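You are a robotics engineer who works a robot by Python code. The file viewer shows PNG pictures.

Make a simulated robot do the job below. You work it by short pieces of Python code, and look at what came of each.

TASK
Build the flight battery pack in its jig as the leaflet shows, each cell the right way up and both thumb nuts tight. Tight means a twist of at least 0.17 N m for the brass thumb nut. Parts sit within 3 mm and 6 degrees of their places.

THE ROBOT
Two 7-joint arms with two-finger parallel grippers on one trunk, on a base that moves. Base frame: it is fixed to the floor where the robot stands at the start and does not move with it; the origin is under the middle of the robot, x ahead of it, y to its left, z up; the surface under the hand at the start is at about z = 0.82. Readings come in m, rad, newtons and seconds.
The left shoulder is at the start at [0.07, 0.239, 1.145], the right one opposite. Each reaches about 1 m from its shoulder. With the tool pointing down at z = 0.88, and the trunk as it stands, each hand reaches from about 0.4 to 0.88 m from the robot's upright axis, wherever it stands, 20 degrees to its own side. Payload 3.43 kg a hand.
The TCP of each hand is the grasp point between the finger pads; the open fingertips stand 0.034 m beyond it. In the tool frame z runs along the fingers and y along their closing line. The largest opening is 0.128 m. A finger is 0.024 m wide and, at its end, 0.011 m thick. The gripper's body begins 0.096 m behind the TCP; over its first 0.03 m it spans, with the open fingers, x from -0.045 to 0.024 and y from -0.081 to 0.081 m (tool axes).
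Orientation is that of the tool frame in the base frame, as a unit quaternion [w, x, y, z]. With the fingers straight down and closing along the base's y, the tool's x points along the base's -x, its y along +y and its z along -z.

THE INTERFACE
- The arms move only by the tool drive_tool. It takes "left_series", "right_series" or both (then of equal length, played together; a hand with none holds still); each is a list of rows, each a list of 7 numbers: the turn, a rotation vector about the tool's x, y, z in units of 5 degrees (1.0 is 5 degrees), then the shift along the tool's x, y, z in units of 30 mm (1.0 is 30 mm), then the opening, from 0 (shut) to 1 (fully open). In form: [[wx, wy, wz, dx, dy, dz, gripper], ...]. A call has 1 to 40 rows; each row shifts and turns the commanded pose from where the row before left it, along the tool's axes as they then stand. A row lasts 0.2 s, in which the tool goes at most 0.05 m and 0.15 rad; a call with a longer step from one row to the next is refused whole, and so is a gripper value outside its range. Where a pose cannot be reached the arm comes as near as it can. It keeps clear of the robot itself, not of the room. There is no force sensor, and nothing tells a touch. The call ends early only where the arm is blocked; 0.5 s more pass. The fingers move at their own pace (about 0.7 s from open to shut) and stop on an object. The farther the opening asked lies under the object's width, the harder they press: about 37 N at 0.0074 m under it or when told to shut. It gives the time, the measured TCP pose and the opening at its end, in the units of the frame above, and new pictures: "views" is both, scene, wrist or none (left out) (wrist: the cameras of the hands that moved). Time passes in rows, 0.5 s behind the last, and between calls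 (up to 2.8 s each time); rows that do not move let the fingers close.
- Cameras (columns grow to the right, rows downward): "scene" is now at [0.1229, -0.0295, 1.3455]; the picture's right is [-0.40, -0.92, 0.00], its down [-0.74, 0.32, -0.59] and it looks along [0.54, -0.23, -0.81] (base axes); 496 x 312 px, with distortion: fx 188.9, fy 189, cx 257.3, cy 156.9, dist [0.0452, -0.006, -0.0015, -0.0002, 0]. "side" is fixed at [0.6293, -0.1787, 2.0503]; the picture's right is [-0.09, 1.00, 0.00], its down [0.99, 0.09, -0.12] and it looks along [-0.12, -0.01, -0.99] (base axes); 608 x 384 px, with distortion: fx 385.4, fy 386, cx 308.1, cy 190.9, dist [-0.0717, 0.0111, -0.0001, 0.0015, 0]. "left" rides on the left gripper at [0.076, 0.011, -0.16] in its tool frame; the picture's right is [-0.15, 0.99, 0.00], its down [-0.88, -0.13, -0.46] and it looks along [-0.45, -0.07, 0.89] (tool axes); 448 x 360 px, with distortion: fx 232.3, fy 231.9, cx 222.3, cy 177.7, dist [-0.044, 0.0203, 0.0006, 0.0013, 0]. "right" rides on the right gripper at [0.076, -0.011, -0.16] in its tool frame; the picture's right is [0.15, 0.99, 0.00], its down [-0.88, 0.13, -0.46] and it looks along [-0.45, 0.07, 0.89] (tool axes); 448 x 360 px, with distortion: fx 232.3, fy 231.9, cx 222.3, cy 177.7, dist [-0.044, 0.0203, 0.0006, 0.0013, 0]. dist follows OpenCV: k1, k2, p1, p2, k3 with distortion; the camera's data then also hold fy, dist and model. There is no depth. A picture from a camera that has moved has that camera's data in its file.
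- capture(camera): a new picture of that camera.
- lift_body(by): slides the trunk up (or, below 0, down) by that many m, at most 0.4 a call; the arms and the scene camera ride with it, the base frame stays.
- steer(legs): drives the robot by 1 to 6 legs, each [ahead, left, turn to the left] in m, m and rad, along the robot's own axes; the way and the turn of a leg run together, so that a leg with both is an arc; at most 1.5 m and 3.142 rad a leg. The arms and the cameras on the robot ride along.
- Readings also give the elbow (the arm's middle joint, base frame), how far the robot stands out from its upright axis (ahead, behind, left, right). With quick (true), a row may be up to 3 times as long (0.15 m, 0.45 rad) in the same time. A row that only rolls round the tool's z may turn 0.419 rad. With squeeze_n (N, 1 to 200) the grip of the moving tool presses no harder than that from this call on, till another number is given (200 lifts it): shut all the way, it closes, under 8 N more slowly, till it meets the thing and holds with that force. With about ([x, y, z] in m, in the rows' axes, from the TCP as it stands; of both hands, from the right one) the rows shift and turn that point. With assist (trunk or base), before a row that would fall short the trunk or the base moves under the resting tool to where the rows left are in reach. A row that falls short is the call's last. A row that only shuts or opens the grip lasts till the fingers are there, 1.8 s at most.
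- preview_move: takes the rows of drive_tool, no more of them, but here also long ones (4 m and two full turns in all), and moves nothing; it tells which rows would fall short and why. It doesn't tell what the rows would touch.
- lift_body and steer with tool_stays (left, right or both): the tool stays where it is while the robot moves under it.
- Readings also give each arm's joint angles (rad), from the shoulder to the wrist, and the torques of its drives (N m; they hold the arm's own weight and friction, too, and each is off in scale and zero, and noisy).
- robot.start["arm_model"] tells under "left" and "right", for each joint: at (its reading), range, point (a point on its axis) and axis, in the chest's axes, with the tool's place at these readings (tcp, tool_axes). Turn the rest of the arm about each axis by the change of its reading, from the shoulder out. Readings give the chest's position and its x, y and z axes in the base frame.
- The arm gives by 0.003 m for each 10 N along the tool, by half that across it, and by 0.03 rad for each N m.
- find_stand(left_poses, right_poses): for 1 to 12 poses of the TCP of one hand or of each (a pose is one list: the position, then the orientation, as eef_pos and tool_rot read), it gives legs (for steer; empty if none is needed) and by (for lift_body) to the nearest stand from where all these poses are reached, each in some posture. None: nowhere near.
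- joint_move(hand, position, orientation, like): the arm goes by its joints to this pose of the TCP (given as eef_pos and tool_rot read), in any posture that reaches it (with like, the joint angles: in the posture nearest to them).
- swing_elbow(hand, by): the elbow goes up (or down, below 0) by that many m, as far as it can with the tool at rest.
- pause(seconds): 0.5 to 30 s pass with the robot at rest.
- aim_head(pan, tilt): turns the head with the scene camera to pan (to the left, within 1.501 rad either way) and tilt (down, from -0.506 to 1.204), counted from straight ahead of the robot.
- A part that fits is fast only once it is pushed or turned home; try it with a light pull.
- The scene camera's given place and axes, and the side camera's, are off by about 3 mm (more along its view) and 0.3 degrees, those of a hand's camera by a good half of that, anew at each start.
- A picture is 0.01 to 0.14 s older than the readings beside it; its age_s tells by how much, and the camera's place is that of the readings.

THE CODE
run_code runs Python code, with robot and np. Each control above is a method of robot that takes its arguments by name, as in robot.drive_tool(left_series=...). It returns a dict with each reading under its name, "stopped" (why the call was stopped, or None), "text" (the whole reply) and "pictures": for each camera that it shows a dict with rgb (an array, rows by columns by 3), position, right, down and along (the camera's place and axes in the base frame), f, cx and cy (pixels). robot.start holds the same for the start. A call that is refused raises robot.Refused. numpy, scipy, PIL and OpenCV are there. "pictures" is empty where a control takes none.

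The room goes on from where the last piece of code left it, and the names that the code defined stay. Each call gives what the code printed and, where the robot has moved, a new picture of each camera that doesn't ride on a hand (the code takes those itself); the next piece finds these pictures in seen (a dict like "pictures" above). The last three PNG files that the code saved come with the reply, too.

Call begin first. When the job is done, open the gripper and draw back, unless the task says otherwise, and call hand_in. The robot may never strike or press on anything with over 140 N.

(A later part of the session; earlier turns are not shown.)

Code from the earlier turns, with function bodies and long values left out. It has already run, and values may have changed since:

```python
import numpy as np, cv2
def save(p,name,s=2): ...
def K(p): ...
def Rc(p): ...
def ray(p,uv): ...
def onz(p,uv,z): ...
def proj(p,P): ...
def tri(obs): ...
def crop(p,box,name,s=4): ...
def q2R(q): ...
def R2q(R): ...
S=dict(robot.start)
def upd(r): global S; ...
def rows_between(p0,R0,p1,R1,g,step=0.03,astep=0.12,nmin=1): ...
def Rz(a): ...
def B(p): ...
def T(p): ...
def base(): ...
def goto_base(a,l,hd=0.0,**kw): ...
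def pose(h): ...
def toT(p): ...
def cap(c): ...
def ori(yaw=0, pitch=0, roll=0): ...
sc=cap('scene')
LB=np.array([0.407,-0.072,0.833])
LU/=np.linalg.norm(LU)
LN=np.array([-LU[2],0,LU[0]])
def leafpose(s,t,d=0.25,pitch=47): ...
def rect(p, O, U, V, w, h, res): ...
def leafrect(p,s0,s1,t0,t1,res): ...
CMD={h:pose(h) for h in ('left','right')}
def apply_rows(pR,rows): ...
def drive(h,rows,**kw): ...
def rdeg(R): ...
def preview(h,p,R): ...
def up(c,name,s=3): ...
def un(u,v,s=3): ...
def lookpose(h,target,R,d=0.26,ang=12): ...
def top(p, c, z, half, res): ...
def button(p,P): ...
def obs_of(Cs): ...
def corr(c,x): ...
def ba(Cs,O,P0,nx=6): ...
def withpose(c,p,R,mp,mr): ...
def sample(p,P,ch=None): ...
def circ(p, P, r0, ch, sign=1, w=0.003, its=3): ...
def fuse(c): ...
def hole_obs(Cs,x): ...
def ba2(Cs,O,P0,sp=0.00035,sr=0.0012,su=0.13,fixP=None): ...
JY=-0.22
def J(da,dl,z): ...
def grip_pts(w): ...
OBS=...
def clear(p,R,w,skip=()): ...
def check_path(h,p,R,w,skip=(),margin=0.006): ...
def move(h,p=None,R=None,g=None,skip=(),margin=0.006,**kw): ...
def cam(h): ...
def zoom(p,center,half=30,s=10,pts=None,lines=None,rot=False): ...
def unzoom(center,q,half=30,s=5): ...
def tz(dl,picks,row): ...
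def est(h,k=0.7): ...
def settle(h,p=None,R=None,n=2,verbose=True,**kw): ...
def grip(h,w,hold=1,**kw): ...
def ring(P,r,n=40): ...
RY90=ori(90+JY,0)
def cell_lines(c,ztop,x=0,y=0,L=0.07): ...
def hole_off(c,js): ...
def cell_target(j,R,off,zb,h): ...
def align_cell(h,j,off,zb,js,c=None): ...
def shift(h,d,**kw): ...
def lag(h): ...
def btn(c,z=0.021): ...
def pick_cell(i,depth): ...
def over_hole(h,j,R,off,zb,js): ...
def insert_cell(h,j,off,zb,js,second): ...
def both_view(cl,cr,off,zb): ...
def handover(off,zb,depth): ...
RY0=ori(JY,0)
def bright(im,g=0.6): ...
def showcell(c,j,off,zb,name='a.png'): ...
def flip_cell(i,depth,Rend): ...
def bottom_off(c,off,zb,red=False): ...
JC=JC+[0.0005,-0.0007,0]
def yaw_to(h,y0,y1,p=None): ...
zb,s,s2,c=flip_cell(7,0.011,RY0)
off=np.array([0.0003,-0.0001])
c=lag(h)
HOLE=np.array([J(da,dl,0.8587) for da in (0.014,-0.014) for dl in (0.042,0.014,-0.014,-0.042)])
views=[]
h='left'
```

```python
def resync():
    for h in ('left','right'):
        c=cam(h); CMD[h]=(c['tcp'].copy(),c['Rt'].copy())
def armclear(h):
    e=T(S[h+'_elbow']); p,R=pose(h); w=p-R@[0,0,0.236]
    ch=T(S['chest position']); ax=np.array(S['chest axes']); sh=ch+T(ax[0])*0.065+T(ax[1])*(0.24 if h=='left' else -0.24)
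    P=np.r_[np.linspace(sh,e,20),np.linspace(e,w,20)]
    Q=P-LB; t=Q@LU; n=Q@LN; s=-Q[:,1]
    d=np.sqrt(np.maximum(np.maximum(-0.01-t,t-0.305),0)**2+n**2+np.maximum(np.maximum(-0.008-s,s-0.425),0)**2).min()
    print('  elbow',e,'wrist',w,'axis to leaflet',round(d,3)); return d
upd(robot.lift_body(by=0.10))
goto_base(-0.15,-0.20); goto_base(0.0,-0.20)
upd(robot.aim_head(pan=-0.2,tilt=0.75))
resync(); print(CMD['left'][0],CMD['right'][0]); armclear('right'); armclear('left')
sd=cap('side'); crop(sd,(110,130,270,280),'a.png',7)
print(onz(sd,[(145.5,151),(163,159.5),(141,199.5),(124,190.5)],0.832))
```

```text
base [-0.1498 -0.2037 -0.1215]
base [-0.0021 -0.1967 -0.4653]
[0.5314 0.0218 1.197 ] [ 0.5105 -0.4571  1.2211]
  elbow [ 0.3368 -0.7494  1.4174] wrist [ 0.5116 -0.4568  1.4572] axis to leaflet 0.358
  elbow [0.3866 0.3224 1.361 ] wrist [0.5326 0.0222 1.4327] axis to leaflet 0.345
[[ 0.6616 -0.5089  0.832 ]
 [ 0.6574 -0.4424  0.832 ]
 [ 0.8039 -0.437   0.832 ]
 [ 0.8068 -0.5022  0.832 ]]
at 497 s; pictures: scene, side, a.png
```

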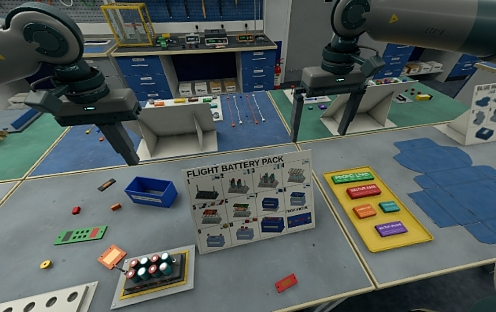

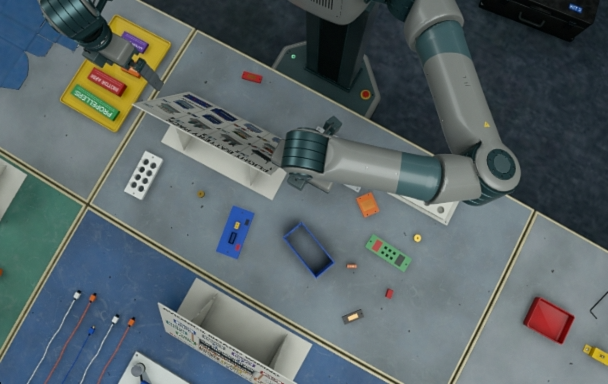

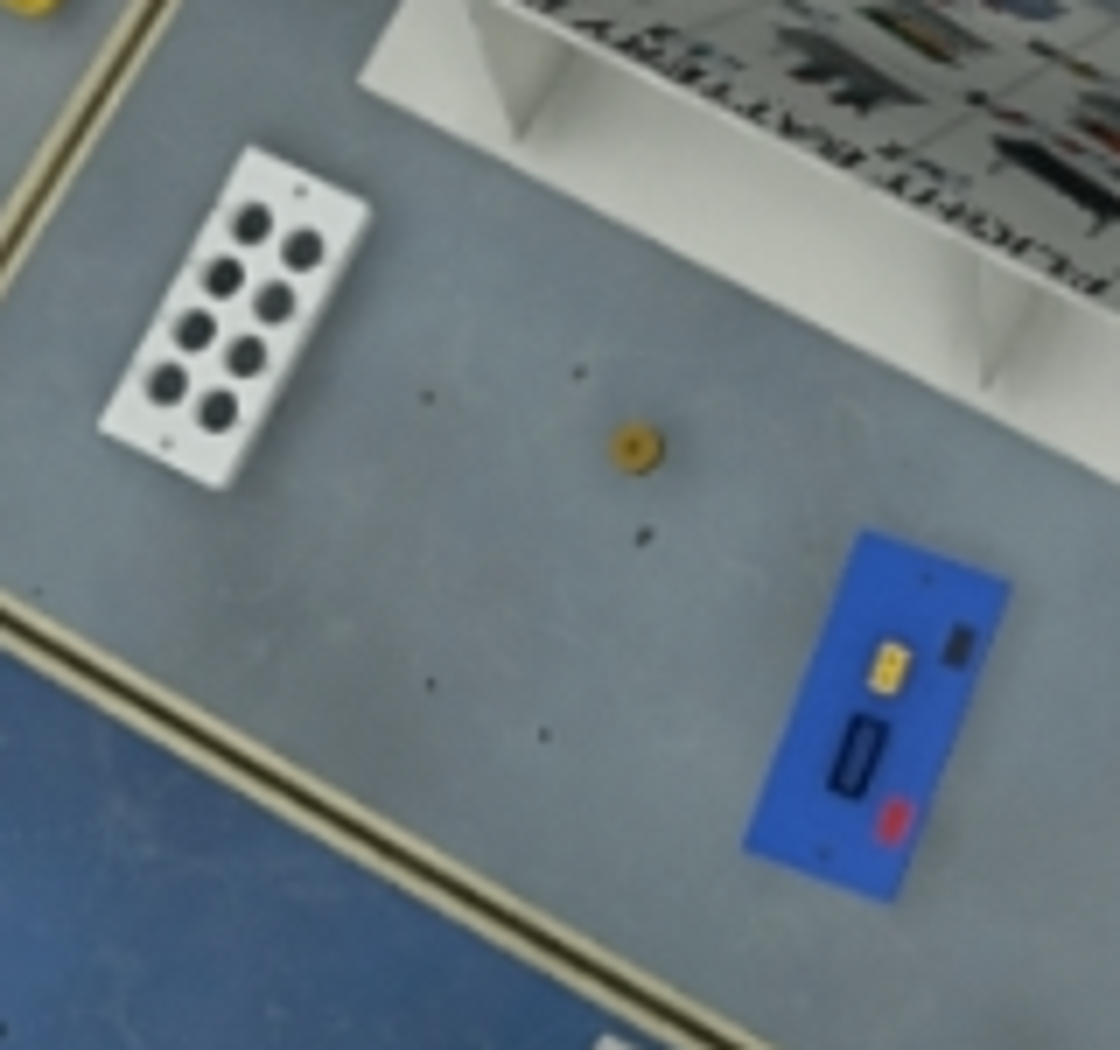

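```python
OBS['stand']=([0.41,-0.5,0.82],[0.61,-0.06,0.835]); OBS['strut']=([0.45,-0.46,0.82],[0.60,-0.10,0.95])
SP=np.array([0.7325,-0.4726,0.832]); h='right'
move(h,[0.74,-0.4726,1.18],ori(2.4,0)); armclear(h)
move(h,[0.74,-0.4726,1.05],ori(2.4,0)); armclear(h)
move(h,[0.74,-0.4726,0.96],ori(2.4,0)); armclear(h); print(S['right_joint angles'])
VS=[]
for yaw,pit,d in [(2,0,0.25),(2,15,0.25),(-45,0,0.25),(-88,0,0.25),(-88,15,0.25)]:
    R=ori(yaw,pit); move(h,lookpose(h,SP,R,d),R,hold=2,quiet=True); VS.append(cam(h)); armclear(h)
save(np.hstack([top(q,SP,0.832,(0.085,0.045),0.00025) for q in VS]),'a.png',1)
up(VS[4],'b.png')
```

```text
right at [ 0.7388 -0.4731  1.1805] err mm [-1.2 -0.5  0.5] deg [ 0.17  0.28 -0.08] w 0.1278
  elbow [ 0.4357 -0.6326  1.3836] wrist [ 0.7399 -0.4738  1.4165] axis to leaflet 0.306
right at [ 0.7398 -0.4718  1.0495] err mm [-0.2  0.8 -0.5] deg [ 0.22  0.05 -0.19] w 0.1278
  elbow [ 0.441  -0.6409  1.3174] wrist [ 0.74   -0.4727  1.2855] axis to leaflet 0.213
right at [ 0.7392 -0.4736  0.9613] err mm [-0.8 -1.   1.3] deg [0.11 0.03 0.04] w 0.1278
  elbow [ 0.4454 -0.6359  1.2697] wrist [ 0.7393 -0.474   1.1973] axis to leaflet 0.149
[1.511, 0.546, -1.756, 1.157, -1.531, 1.349, -2.576]
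  elbow [ 0.4563 -0.603   1.2434] wrist [ 0.7561 -0.4618  1.1549] axis to leaflet 0.117
  elbow [ 0.4199 -0.6716  1.253 ] wrist [ 0.6711 -0.4639  1.1476] axis to leaflet 0.093
  elbow [ 0.4486 -0.6132  1.2393] wrist [ 0.7573 -0.4831  1.1535] axis to leaflet 0.12
  elbow [ 0.44   -0.6325  1.2454] wrist [ 0.7431 -0.4966  1.1528] axis to leaflet 0.124
  elbow [ 0.4651 -0.5864  1.258 ] wrist [ 0.7419 -0.4109  1.1477] axis to leaflet 0.114
at 510 s; pictures: scene, side, a.png, b.png
```

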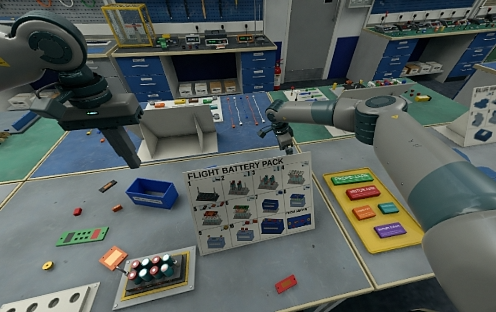

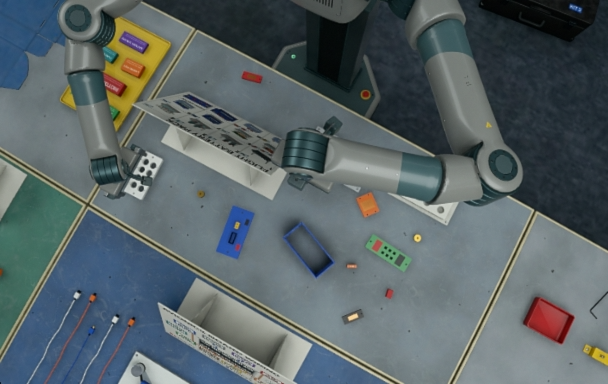

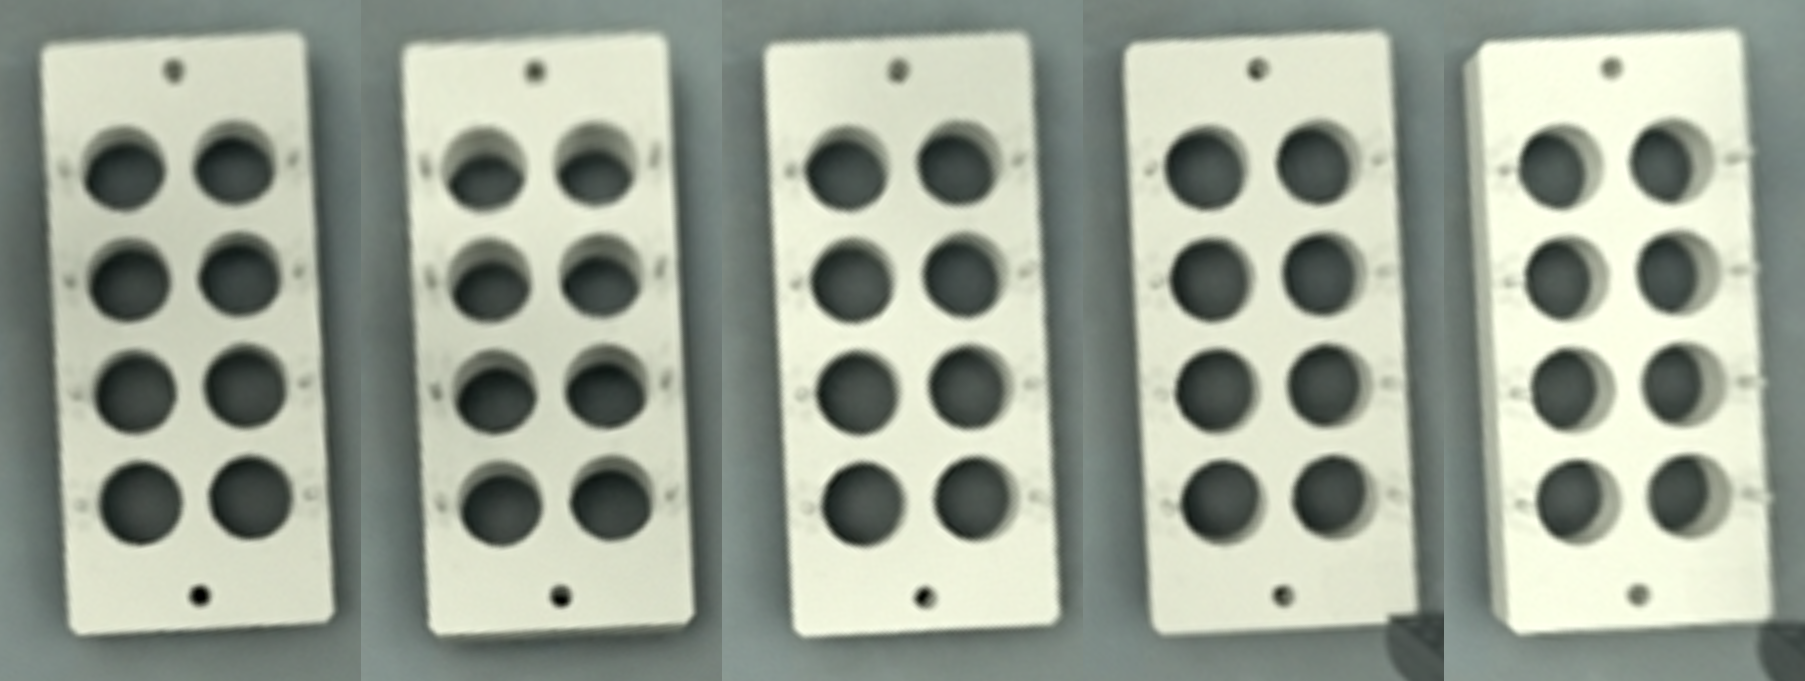

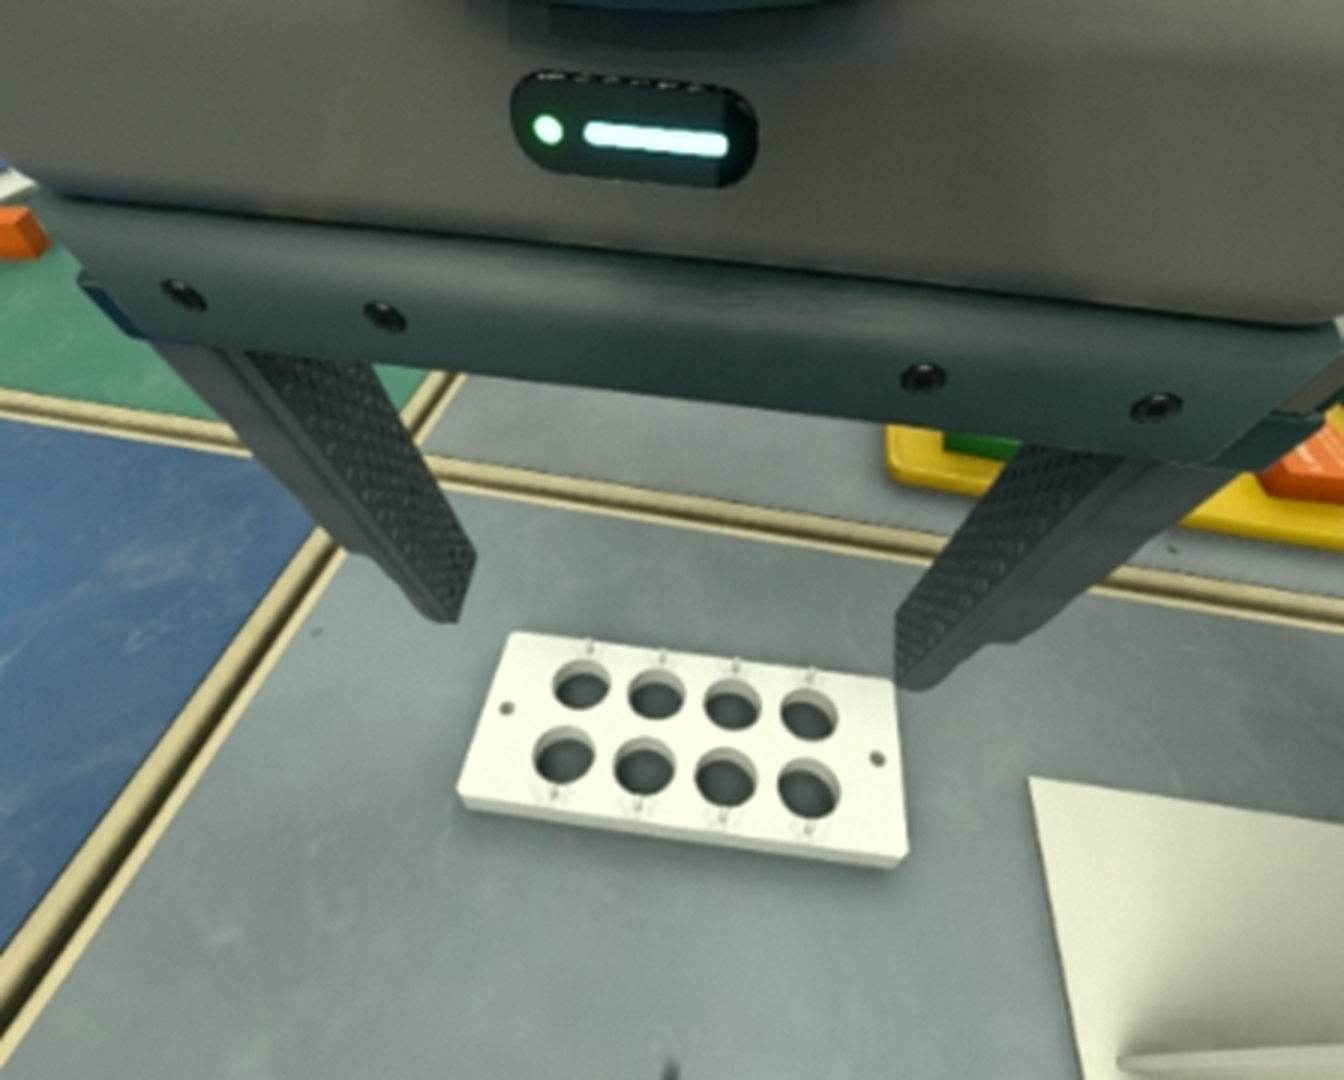

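```python
SP=np.array([0.7343,-0.4744,0.832]); Rg=ori(2.78,0); h='right'
move(h,SP+[0,0,0.08],Rg,g=0.085/0.128,quiet=True)
c=settle(h,SP+[0,0,0.045],Rg,n=2); armclear(h)
c0=settle(h,[SP[0],SP[1],0.8235+0.034],Rg,n=1,skip=('table',),step=0.008); armclear(h)
grip(h,0,hold=3,squeeze_n=25); c1=lag(h)
shift(h,[0,0,0.02],step=0.006); shift(h,[0,0,0.06]); c2=cam(h)
def toolview(c,z,half,res,center=(0,0)):
    # plane at tool z; picture up = -x, left = +y (like a view from above at yaw 0)
    O=c['tcp']+c['Rt']@[center[0]-half[0],center[1]+half[1],z]
    return rect(c,O,-c['Rt'][:,1],c['Rt'][:,0],2*half[1]+res/2,2*half[0]+res/2,res)
zs=c1['tcp'][2]-0.832; print(zs)
save(np.hstack([toolview(q,zs,(0.085,0.05),0.00025) for q in (c0,c1,c2)]),'a.png',1)
```

```text
right off [-2.1 -1.5  1. ] [-0.15  0.31 -0.06]
  right off [-0.7  1.  -0.4] [ 0.24 -0.21 -0.05]
  right now [ 0.7338 -0.4736  0.8765] [-0.5  0.8 -0.5] [ 0.24 -0.22 -0.04] w 0.0853
  elbow [ 0.4419 -0.6216  1.2262] wrist [ 0.7334 -0.4739  1.1125] axis to leaflet 0.091
  right off [ 0.6  0.3 -0.2] [ 0.27 -0.21 -0.05]
  right now [ 0.7344 -0.4742  0.8564] [ 0.1  0.2 -1.1] [-0.2  -0.17 -0.16] w 0.0853
  elbow [ 0.4462 -0.6171  1.2138] wrist [ 0.7337 -0.4735  1.0924] axis to leaflet 0.079
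right width 0.0659
  lag mm [-0.1  0.4 -0.4] [-0.31  0.09 -0.04] z 0.8571 w 0.0659
0.02505442764486454
at 520 s; pictures: scene, side, a.png
```

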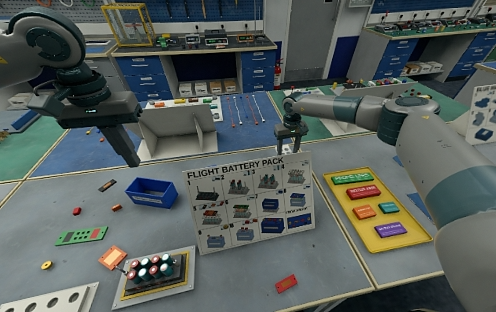

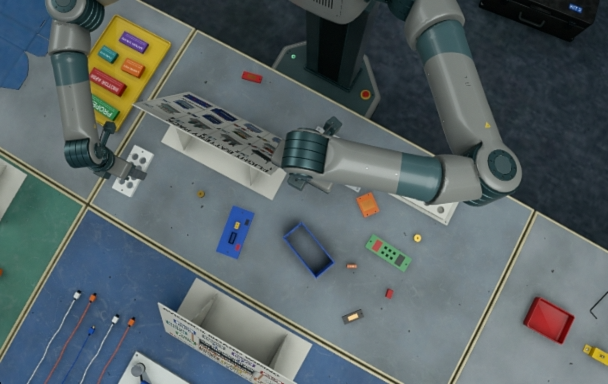

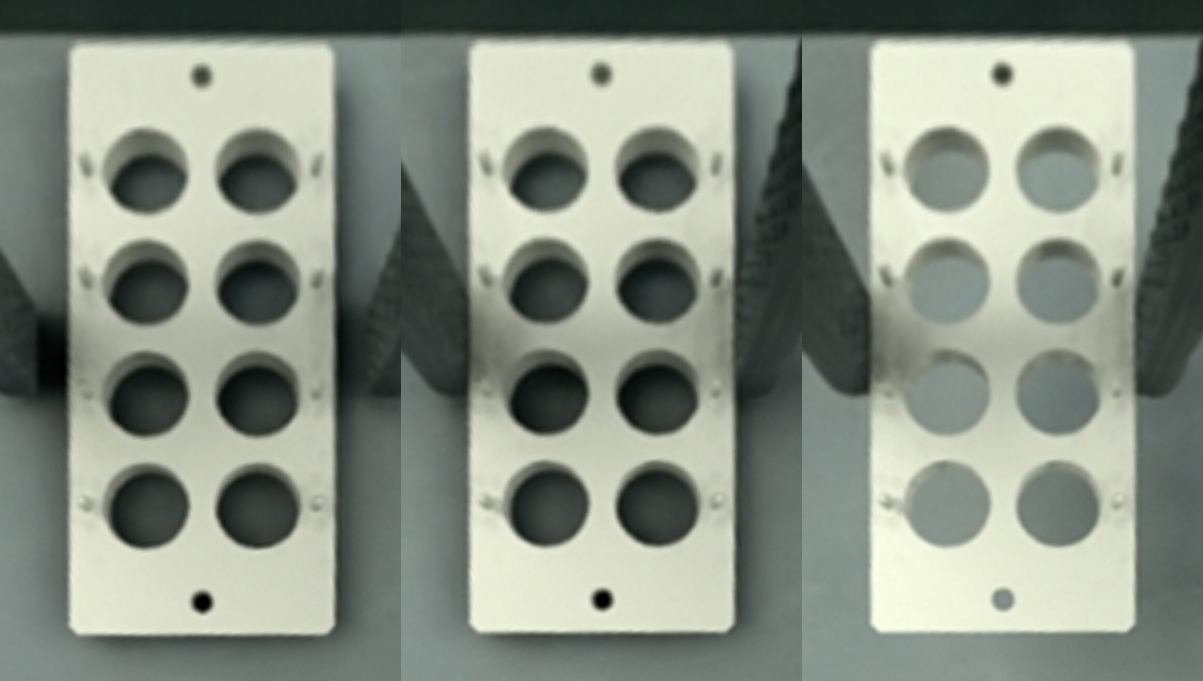

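```python
h='right'
move(h,[0.735,-0.474,1.2],quiet=True); move(h,[0.55,-0.40,1.22],ori(0,0)); armclear(h)
goto_base(-0.21,-0.20); goto_base(-0.21,0.10)
resync(); print(CMD['left'][0],CMD['right'][0])
upd(robot.lift_body(by=-0.10)); upd(robot.aim_head(pan=-0.08,tilt=0.7)); resync(); print(CMD['left'][0],CMD['right'][0],S['chest position'])
```

```text
right at [ 0.5501 -0.3988  1.2206] err mm [0.1 1.2 0.6] deg [-0.3   0.29  0.35] w 0.0659
  elbow [ 0.3867 -0.6965  1.4158] wrist [ 0.5513 -0.3976  1.4566] axis to leaflet 0.348
base [-0.2105 -0.2006  0.5087]
base [-0.2123  0.1045  0.0504]
[0.3248 0.3272 1.1971] [ 0.3463 -0.0938  1.2212]
[0.3255 0.3261 1.0975] [ 0.3458 -0.0964  1.1221] [-0.1442, 0.1784, 1.1943]
at 533 s; pictures: scene, side
```

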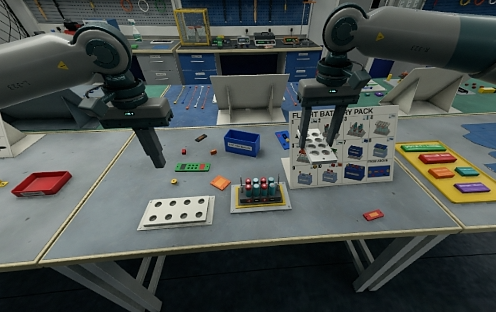

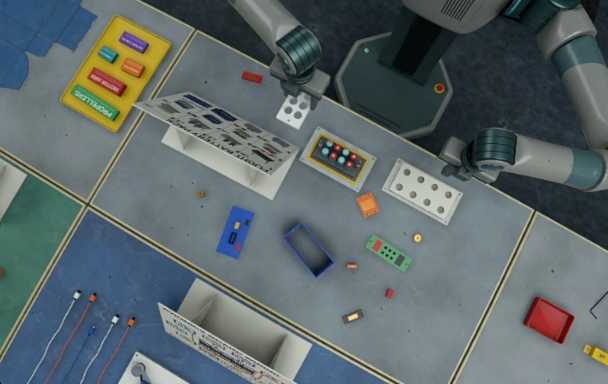

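```python
move('right',[0.30,-0.2,1.12],ori(-45,0),quiet=True)
h='left'; grip(h,0.128); move(h,[0.35,0.15,1.08],RY0,quiet=True)
VJ=[]
for yaw,pit,d in [(0,20,0.27),(0,-8,0.26),(90,10,0.26),(180,0,0.26),(90,-10,0.26),(-40,15,0.27)]:
    R=ori(yaw,pit); move(h,lookpose(h,J(0,0,0.915),R,d),R,hold=3,quiet=True); VJ.append(cam(h))
def cell_top(c,j):
    im=c['rgb'].astype(np.float32); P=HOLE[j]*[1,1,0]+[0,0,0.906]
    if j%2==0: return button(c,P)
    ch=im[...,1]-im[...,0]; P2,r,e=circ(c,P,0.008,ch,1,w=0.002)
    return proj(c,P2) if e<0.0003 else None
CT=[]
for j in range(8):
    ob=[(c,cell_top(c,j)) for c in VJ]; ob=[o for o in ob if o[1] is not None]
    X,e=tri(ob); CT.append(X); print(j,np.round((X-HOLE[j])*1000,2),len(ob),np.round(np.mean(e)*1000,2))
CT=np.array(CT); print(CT.mean(0),np.degrees(np.polyfit(CT[:,1],CT[:,0]-np.repeat([0.014,-0.014],4),1)[0]))
rows=[np.hstack([zoom(c,proj(c,J(0,dl,0.9425)),12,11,pts=[J(0,dl,0.9425)]) for c in VJ]) for dl in (0.0657,-0.0657)]
save(np.vstack(rows),'a.png',1)
```

```text
left width 0.128
0 [-0.37  0.02 46.26] 6 0.46
1 [-0.59  0.51 45.68] 6 0.44
2 [-0.61  0.47 46.19] 6 0.47
3 [-0.74  0.5  45.7 ] 6 0.49
4 [-0.19  0.52 46.61] 6 0.37
5 [-0.63  0.34 45.81] 6 0.4
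6 [-0.72  0.2  46.35] 6 0.37
7 [-0.54  0.2  45.86] 6 0.39
[0.3817 0.0547 0.9048] 0.45219320742348335
at 557 s; pictures: scene, side, a.png
```

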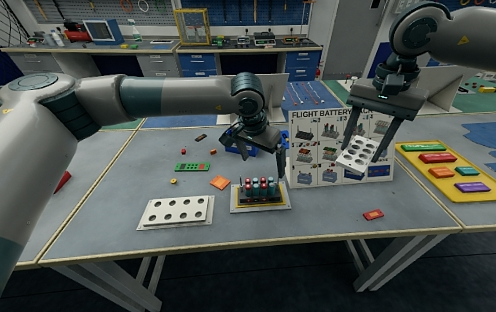

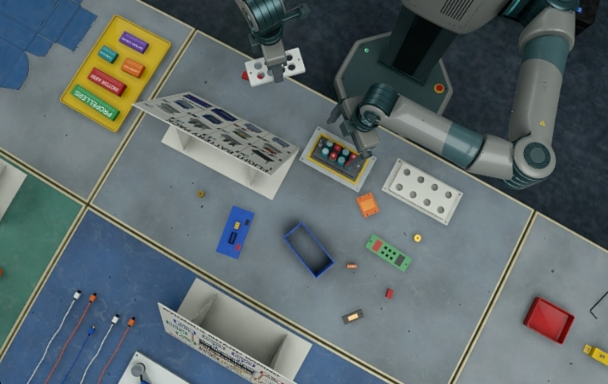

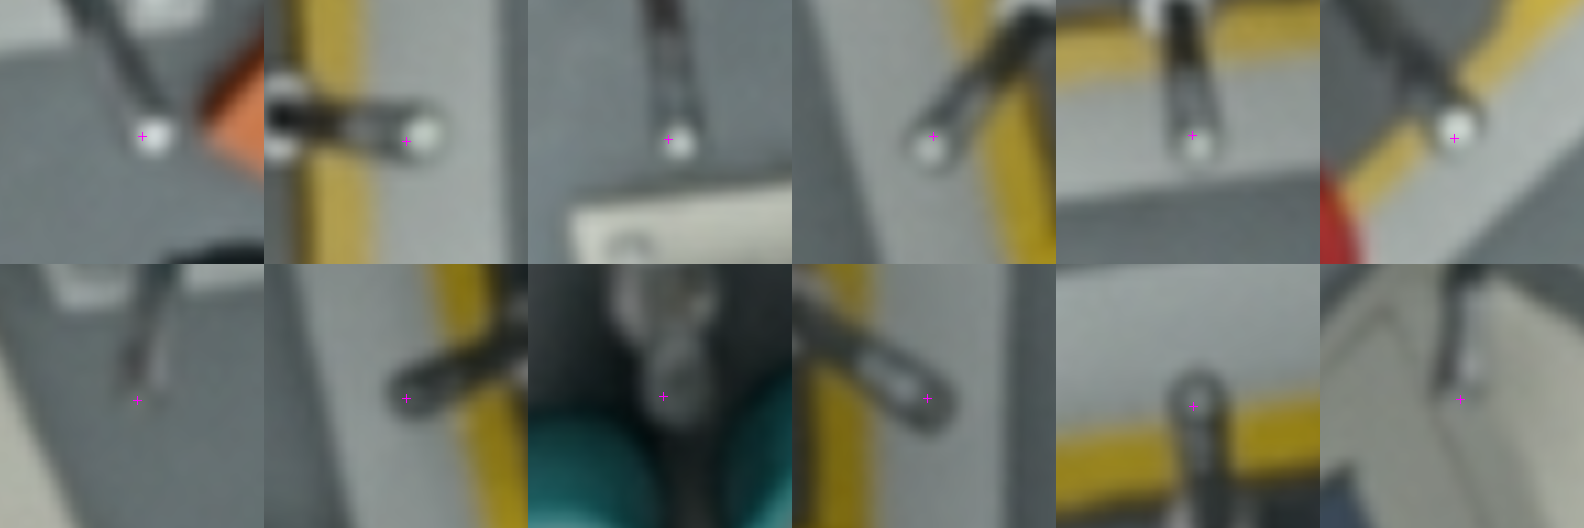

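```python
ST={}
for n,dl,row,pk in [('L',0.0657,0,[(153,136),(424,134),(679,143),(930,147),(1197,146),(1457,131)]),('R',-0.0657,1,[(143,388),(412,394),(674,403),(930,410),(1197,398),(1459,394)])]:
    X,e=tri([(c,unzoom(proj(c,J(0,dl,0.9425)),(q[0]-264*k,q[1]-264*row),12,11)) for k,(c,q) in enumerate(zip(VJ,pk))]); ST[n]=X; print(n,X,np.round(np.array(e)*1000,1))
d=ST['L']-ST['R']; print((ST['L']+ST['R'])/2,np.linalg.norm(d),-np.degrees(np.arctan2(d[0],d[1])))
JC=np.array([0.3817,0.0549,0.8587]); JY=-0.28; RJ=Rz(np.radians(JY)); HOLE=np.array([J(da,dl,0.8587) for da in (0.014,-0.014) for dl in (0.042,0.014,-0.014,-0.042)])
RY0=ori(JY,0); RY90=ori(90+JY,0); RYm90=ori(-90+JY,0)
Ro=ori(-40,62); po=lookpose('left',J(0,0,0.93),Ro,0.32,ang=14); print(po)
move('left',[0.30,0.20,1.06],ori(-40,30),quiet=True); preview('left',po,Ro)
```

```text
L [0.3818 0.1208 0.9433] [0.2 0.7 0.6 0.4 0.4 0.1]
R [ 0.3813 -0.011   0.9425] [0.7 0.5 0.3 0.6 0.8 0.2]
[0.3816 0.0549 0.9429] 0.1317657090547075 -0.22292823421071373
[0.2723 0.1323 0.9994]
left hand would fall short: row 2, 3, 4 (row 2: joint 4 at its end (1 is at the shoulder); short by 0.009 m and 0.052 rad; the last pose is in reach with the trunk moved by 0.1 m; with assist the robot looks for a place from which the rows are in reach)
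at 559 s; pictures: scene, side
```

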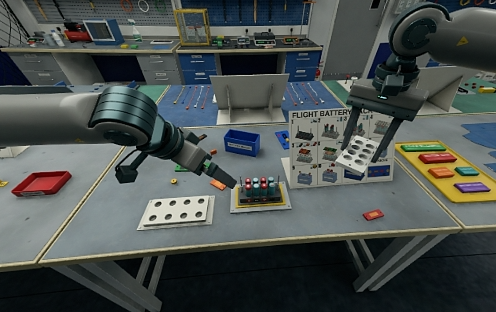

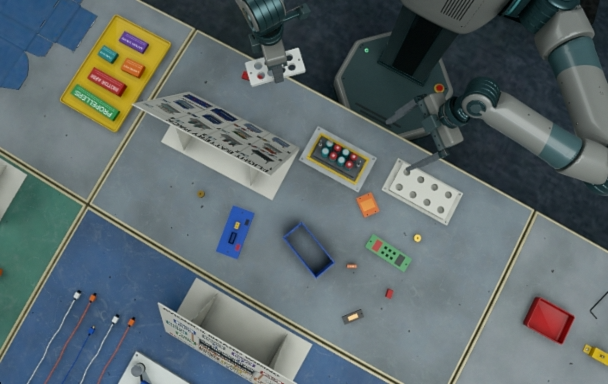

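```python
from scipy.spatial import cKDTree
def hh(pl,Rl,pr,Rr,wl=0.128,wr=0.07): return cKDTree(pl+grip_pts(wl)@Rl.T).query(pr+grip_pts(wr)@Rr.T)[0].min()
Ro=ori(-68,62); po=lookpose('left',J(0,0,0.93),Ro,0.33,ang=12)
spo=np.array([-0.00088,-0.00012,0.0255+0.012])   # centre of underside in tool frame
Rs=ori(-90+JY,0); ps=J(0,0,0.943+0.003)-Rs@spo
print(po,hh(po,Ro,ps,Rs)); preview('left',po,Ro)
move('left',po,Ro)
move('right',ps+[0,0,0.08],Rs)
c=settle('right',ps,Rs,step=0.015,skip=('studL','studR')); cl=cam('left')
def spview(c):
    a=zoom(c,proj(c,ST['L']),15,16,pts=[ST['L']],lines=[c['tcp']+ring([0.06475,-0.00025,0.0255],0.00265)@c['Rt'].T])
    return a
save(np.hstack([spview(c),zoom(c,(222,120),120,2)]),'a.png',1)
save(zoom(cl,proj(cl,J(0,0,0.93)),70,8,pts=[ST['L'],ST['R']],rot=True),'b.png',1)
```

```text
[0.319  0.1808 1.0129] 0.07757629768501179
every row is in reach
left at [0.3188 0.1817 1.0124] err mm [-0.2  0.8 -0.5] deg [-0.11  0.12  0.21] w 0.128
right at [0.3816 0.0571 1.0609] err mm [-0.3  1.4 -2.6] deg [ 0.03 -0.16  0.04] w 0.0659
  right off [-0.4  0.6 -1.7] [-0.01 -0.21  0.07]
  right off [ 0.7  1.1 -0.6] [0.   0.29 0.09]
  right now [0.3821 0.0556 0.9846] [ 0.2 -0.2  1.1] [-0.18 -0.07 -0.28] w 0.0659
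at 567 s; pictures: scene, side, a.png, b.png
```

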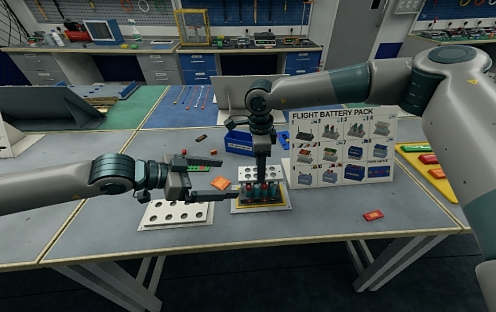

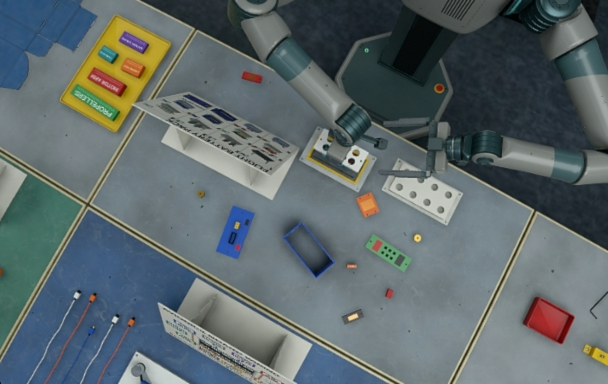

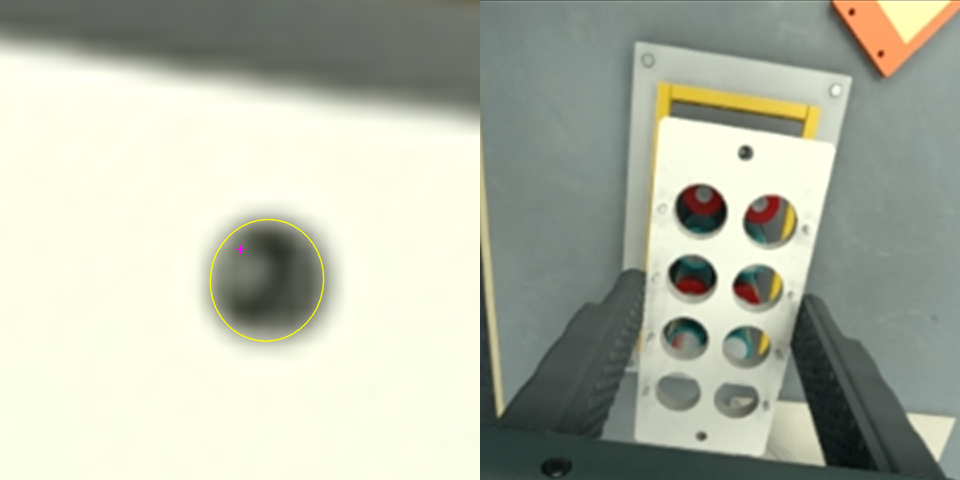

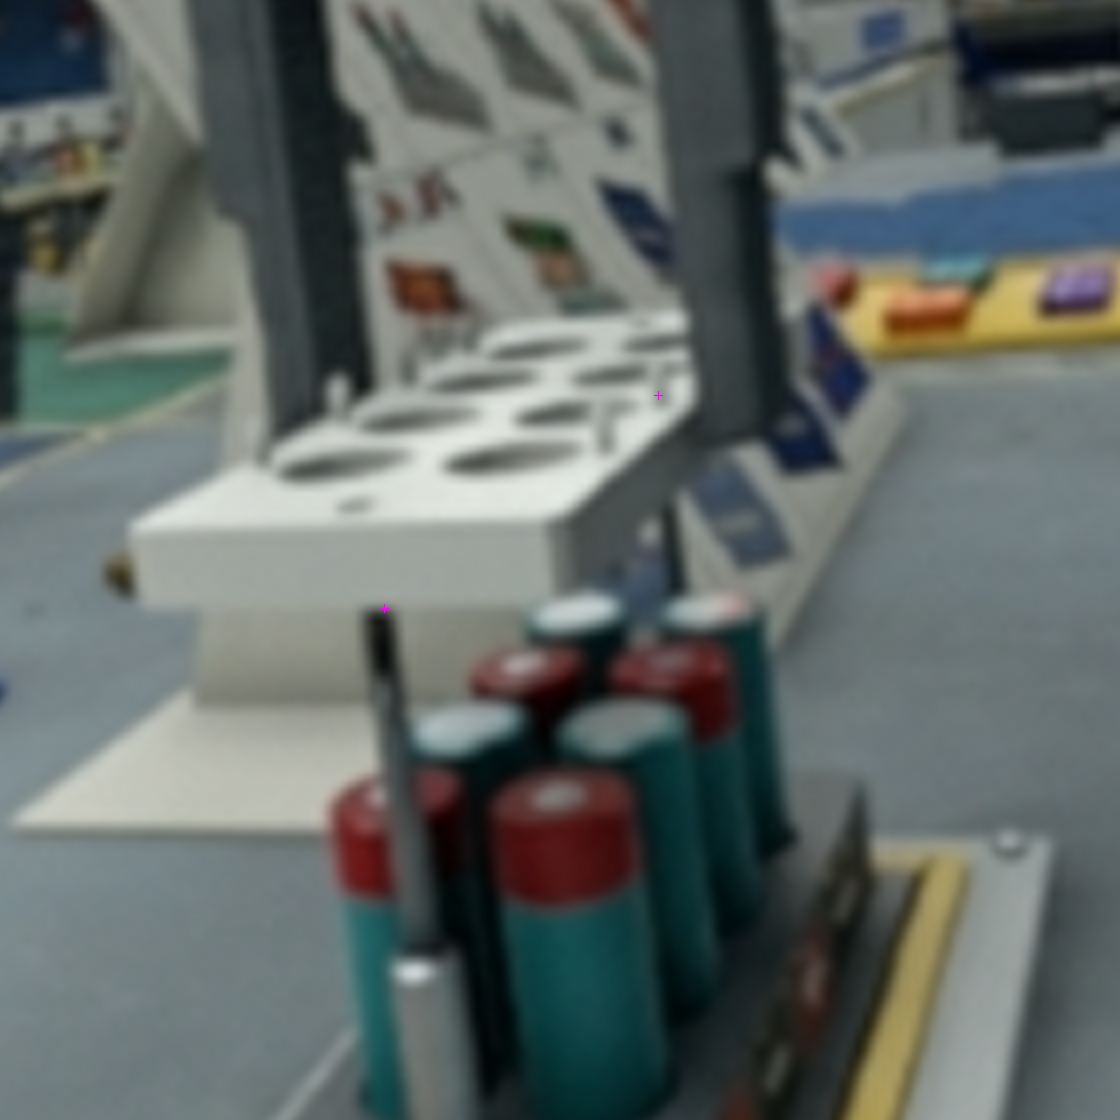

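```python
h='right'
shift(h,[-0.0002,-0.0005,-0.001]); c=lag(h); a1=spview(c)
shift(h,[0,0,-0.007],step=0.002); c=lag(h); cl=cam('left')
save(np.hstack([a1,spview(c),zoom(c,(222,120),120,2)]),'a.png',1)
save(zoom(cl,proj(cl,J(0,0,0.93)),70,6,pts=[ST['L'],ST['R']],rot=True),'b.png',1)
```

```text
lag mm [0.8 0.  0.2] [-0.18  0.05 -0.35] z 0.9827 w 0.0659
  lag mm [-0.  -0.4  1.1] [-0.2   0.02 -0.29] z 0.9766 w 0.0659
at 569 s; pictures: scene, side, a.png, b.png
```

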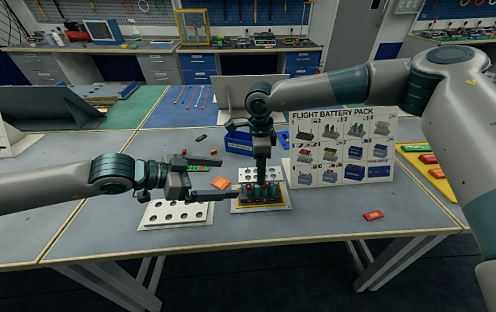

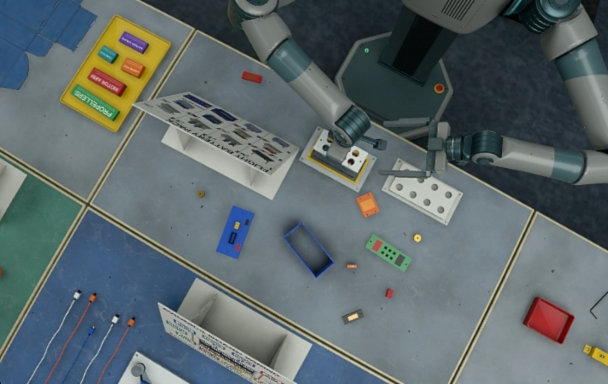

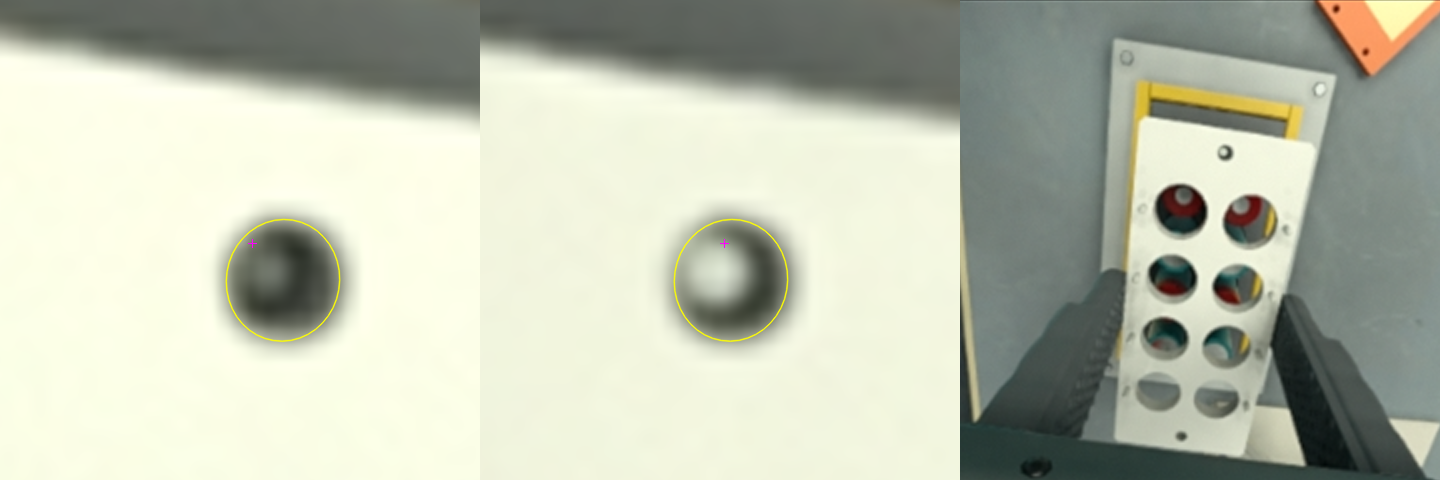

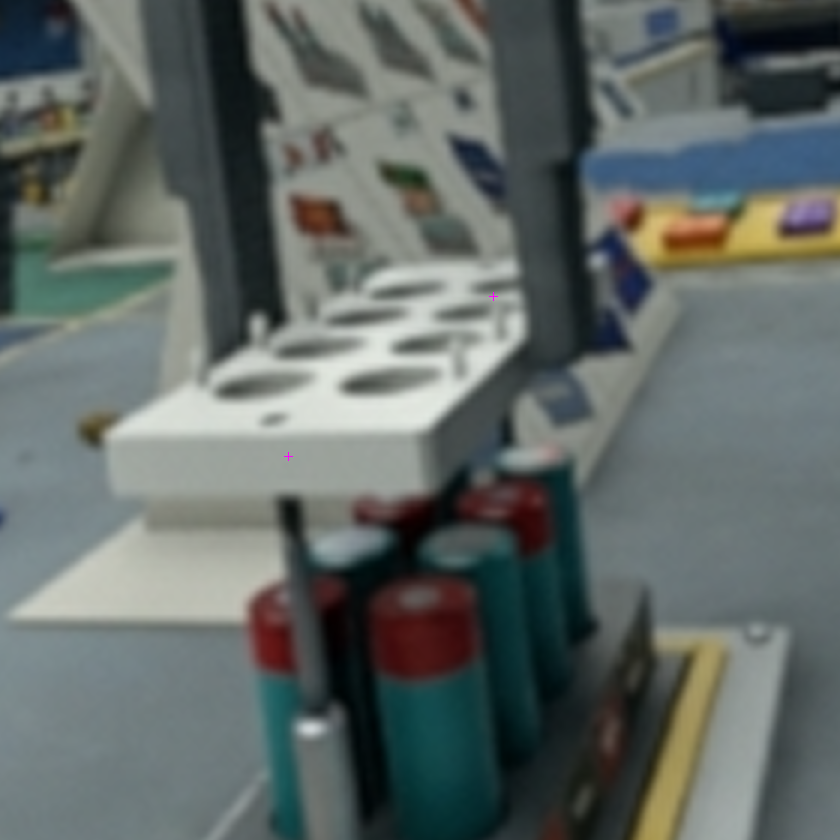

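```python
h='right'
def down_to(h,z,step=0.003,lim=0.003):
    shift(h,[0,0,z-CMD[h][0][2]],step=step); c=lag(h)
    return c, c['tcp'][2]-CMD[h][0][2]<lim
for z in (0.966,0.948,0.941,0.936,0.931,0.927):
    c,ok=down_to(h,z)
    if not ok: break
cl=cam('left')
save(np.hstack([toolview(c,0.0255,(0.085,0.05),0.00025),zoom(cl,proj(cl,J(0,0,0.91)),68,5,rot=True)[:681] if False else cv2.resize(zoom(cl,proj(cl,J(0,0,0.91)),68,5,rot=True),(681,681))]),'a.png',1)
```

```text
lag mm [0.8 1.1 0.8] [-0.07  0.12 -0.12] z 0.9668 w 0.0659
  lag mm [-0.1 -0.7 -0.7] [-0.07  0.11 -0.25] z 0.9473 w 0.0659
  lag mm [-0.1 -0.1  0.3] [-0.05 -0.   -0.23] z 0.9413 w 0.0659
  lag mm [ 0.8 -0.5  2. ] [-0.04  0.01 -0.28] z 0.938 w 0.0659
  lag mm [ 0.4 -0.   0.9] [-0.   -0.01 -0.2 ] z 0.9319 w 0.0659
  lag mm [ 1.4 -0.1  4.6] [ 0.06 -0.12 -0.3 ] z 0.9316 w 0.0659
at 575 s; pictures: scene, side, a.png
```

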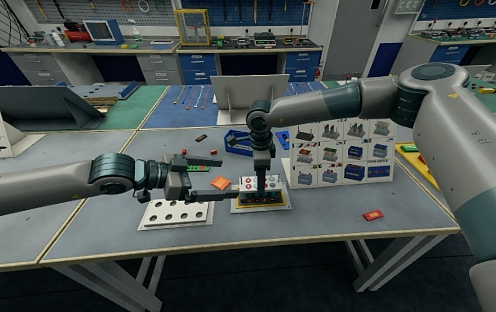

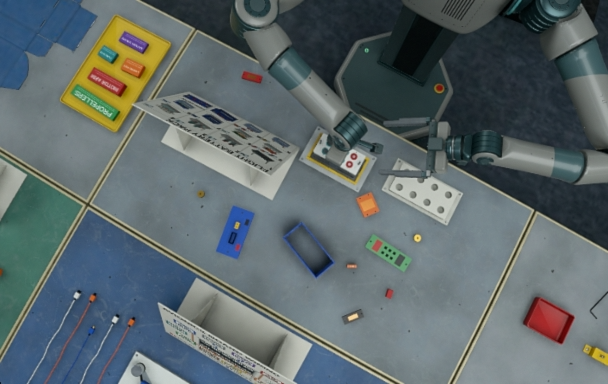

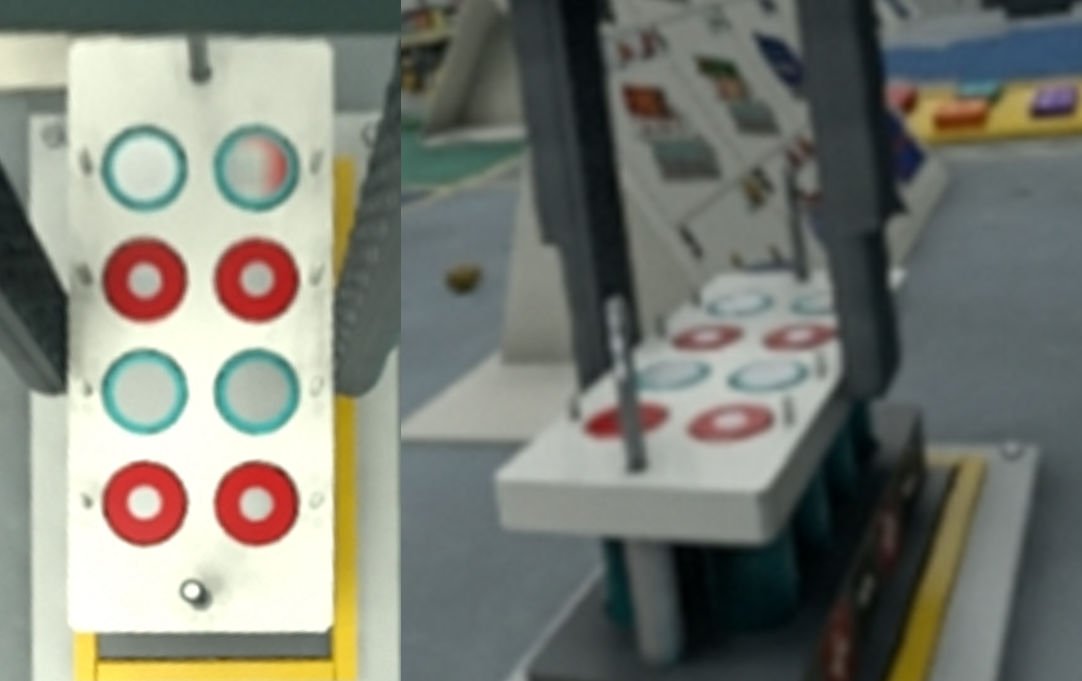

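```python
h='right'
shift(h,[0,0,0.003]); grip(h,0.085); shift(h,[0,0,0.07],step=0.012)
OBS['spacer']=([0.348,-0.02,0.82],[0.415,0.13,0.913])
cl=cam('left'); save(zoom(cl,proj(cl,J(0,0,0.91)),60,8,rot=True),'b.png',1)
grip(h,0.128)
RB=np.array([0.2714,-0.3323,0.825])
move(h,[0.30,-0.2,1.05],ori(-30,0),quiet=True)
VB=[]
for yaw,pit,d in [(-80,0,0.235),(10,-12,0.235),(10,30,0.235),(50,0,0.235)]:
    R=ori(yaw,pit); move(h,lookpose(h,RB,R,d),R,hold=4,quiet=True); VB.append(cam(h))
save(np.vstack([np.hstack([top(q,RB,0.825,(0.03,0.045),0.000125) for q in VB[i:i+2]]) for i in (0,2)]),'a.png',1)
```

```text
right width 0.0845
right width 0.1277
at 592 s; pictures: scene, side, b.png, a.png
```

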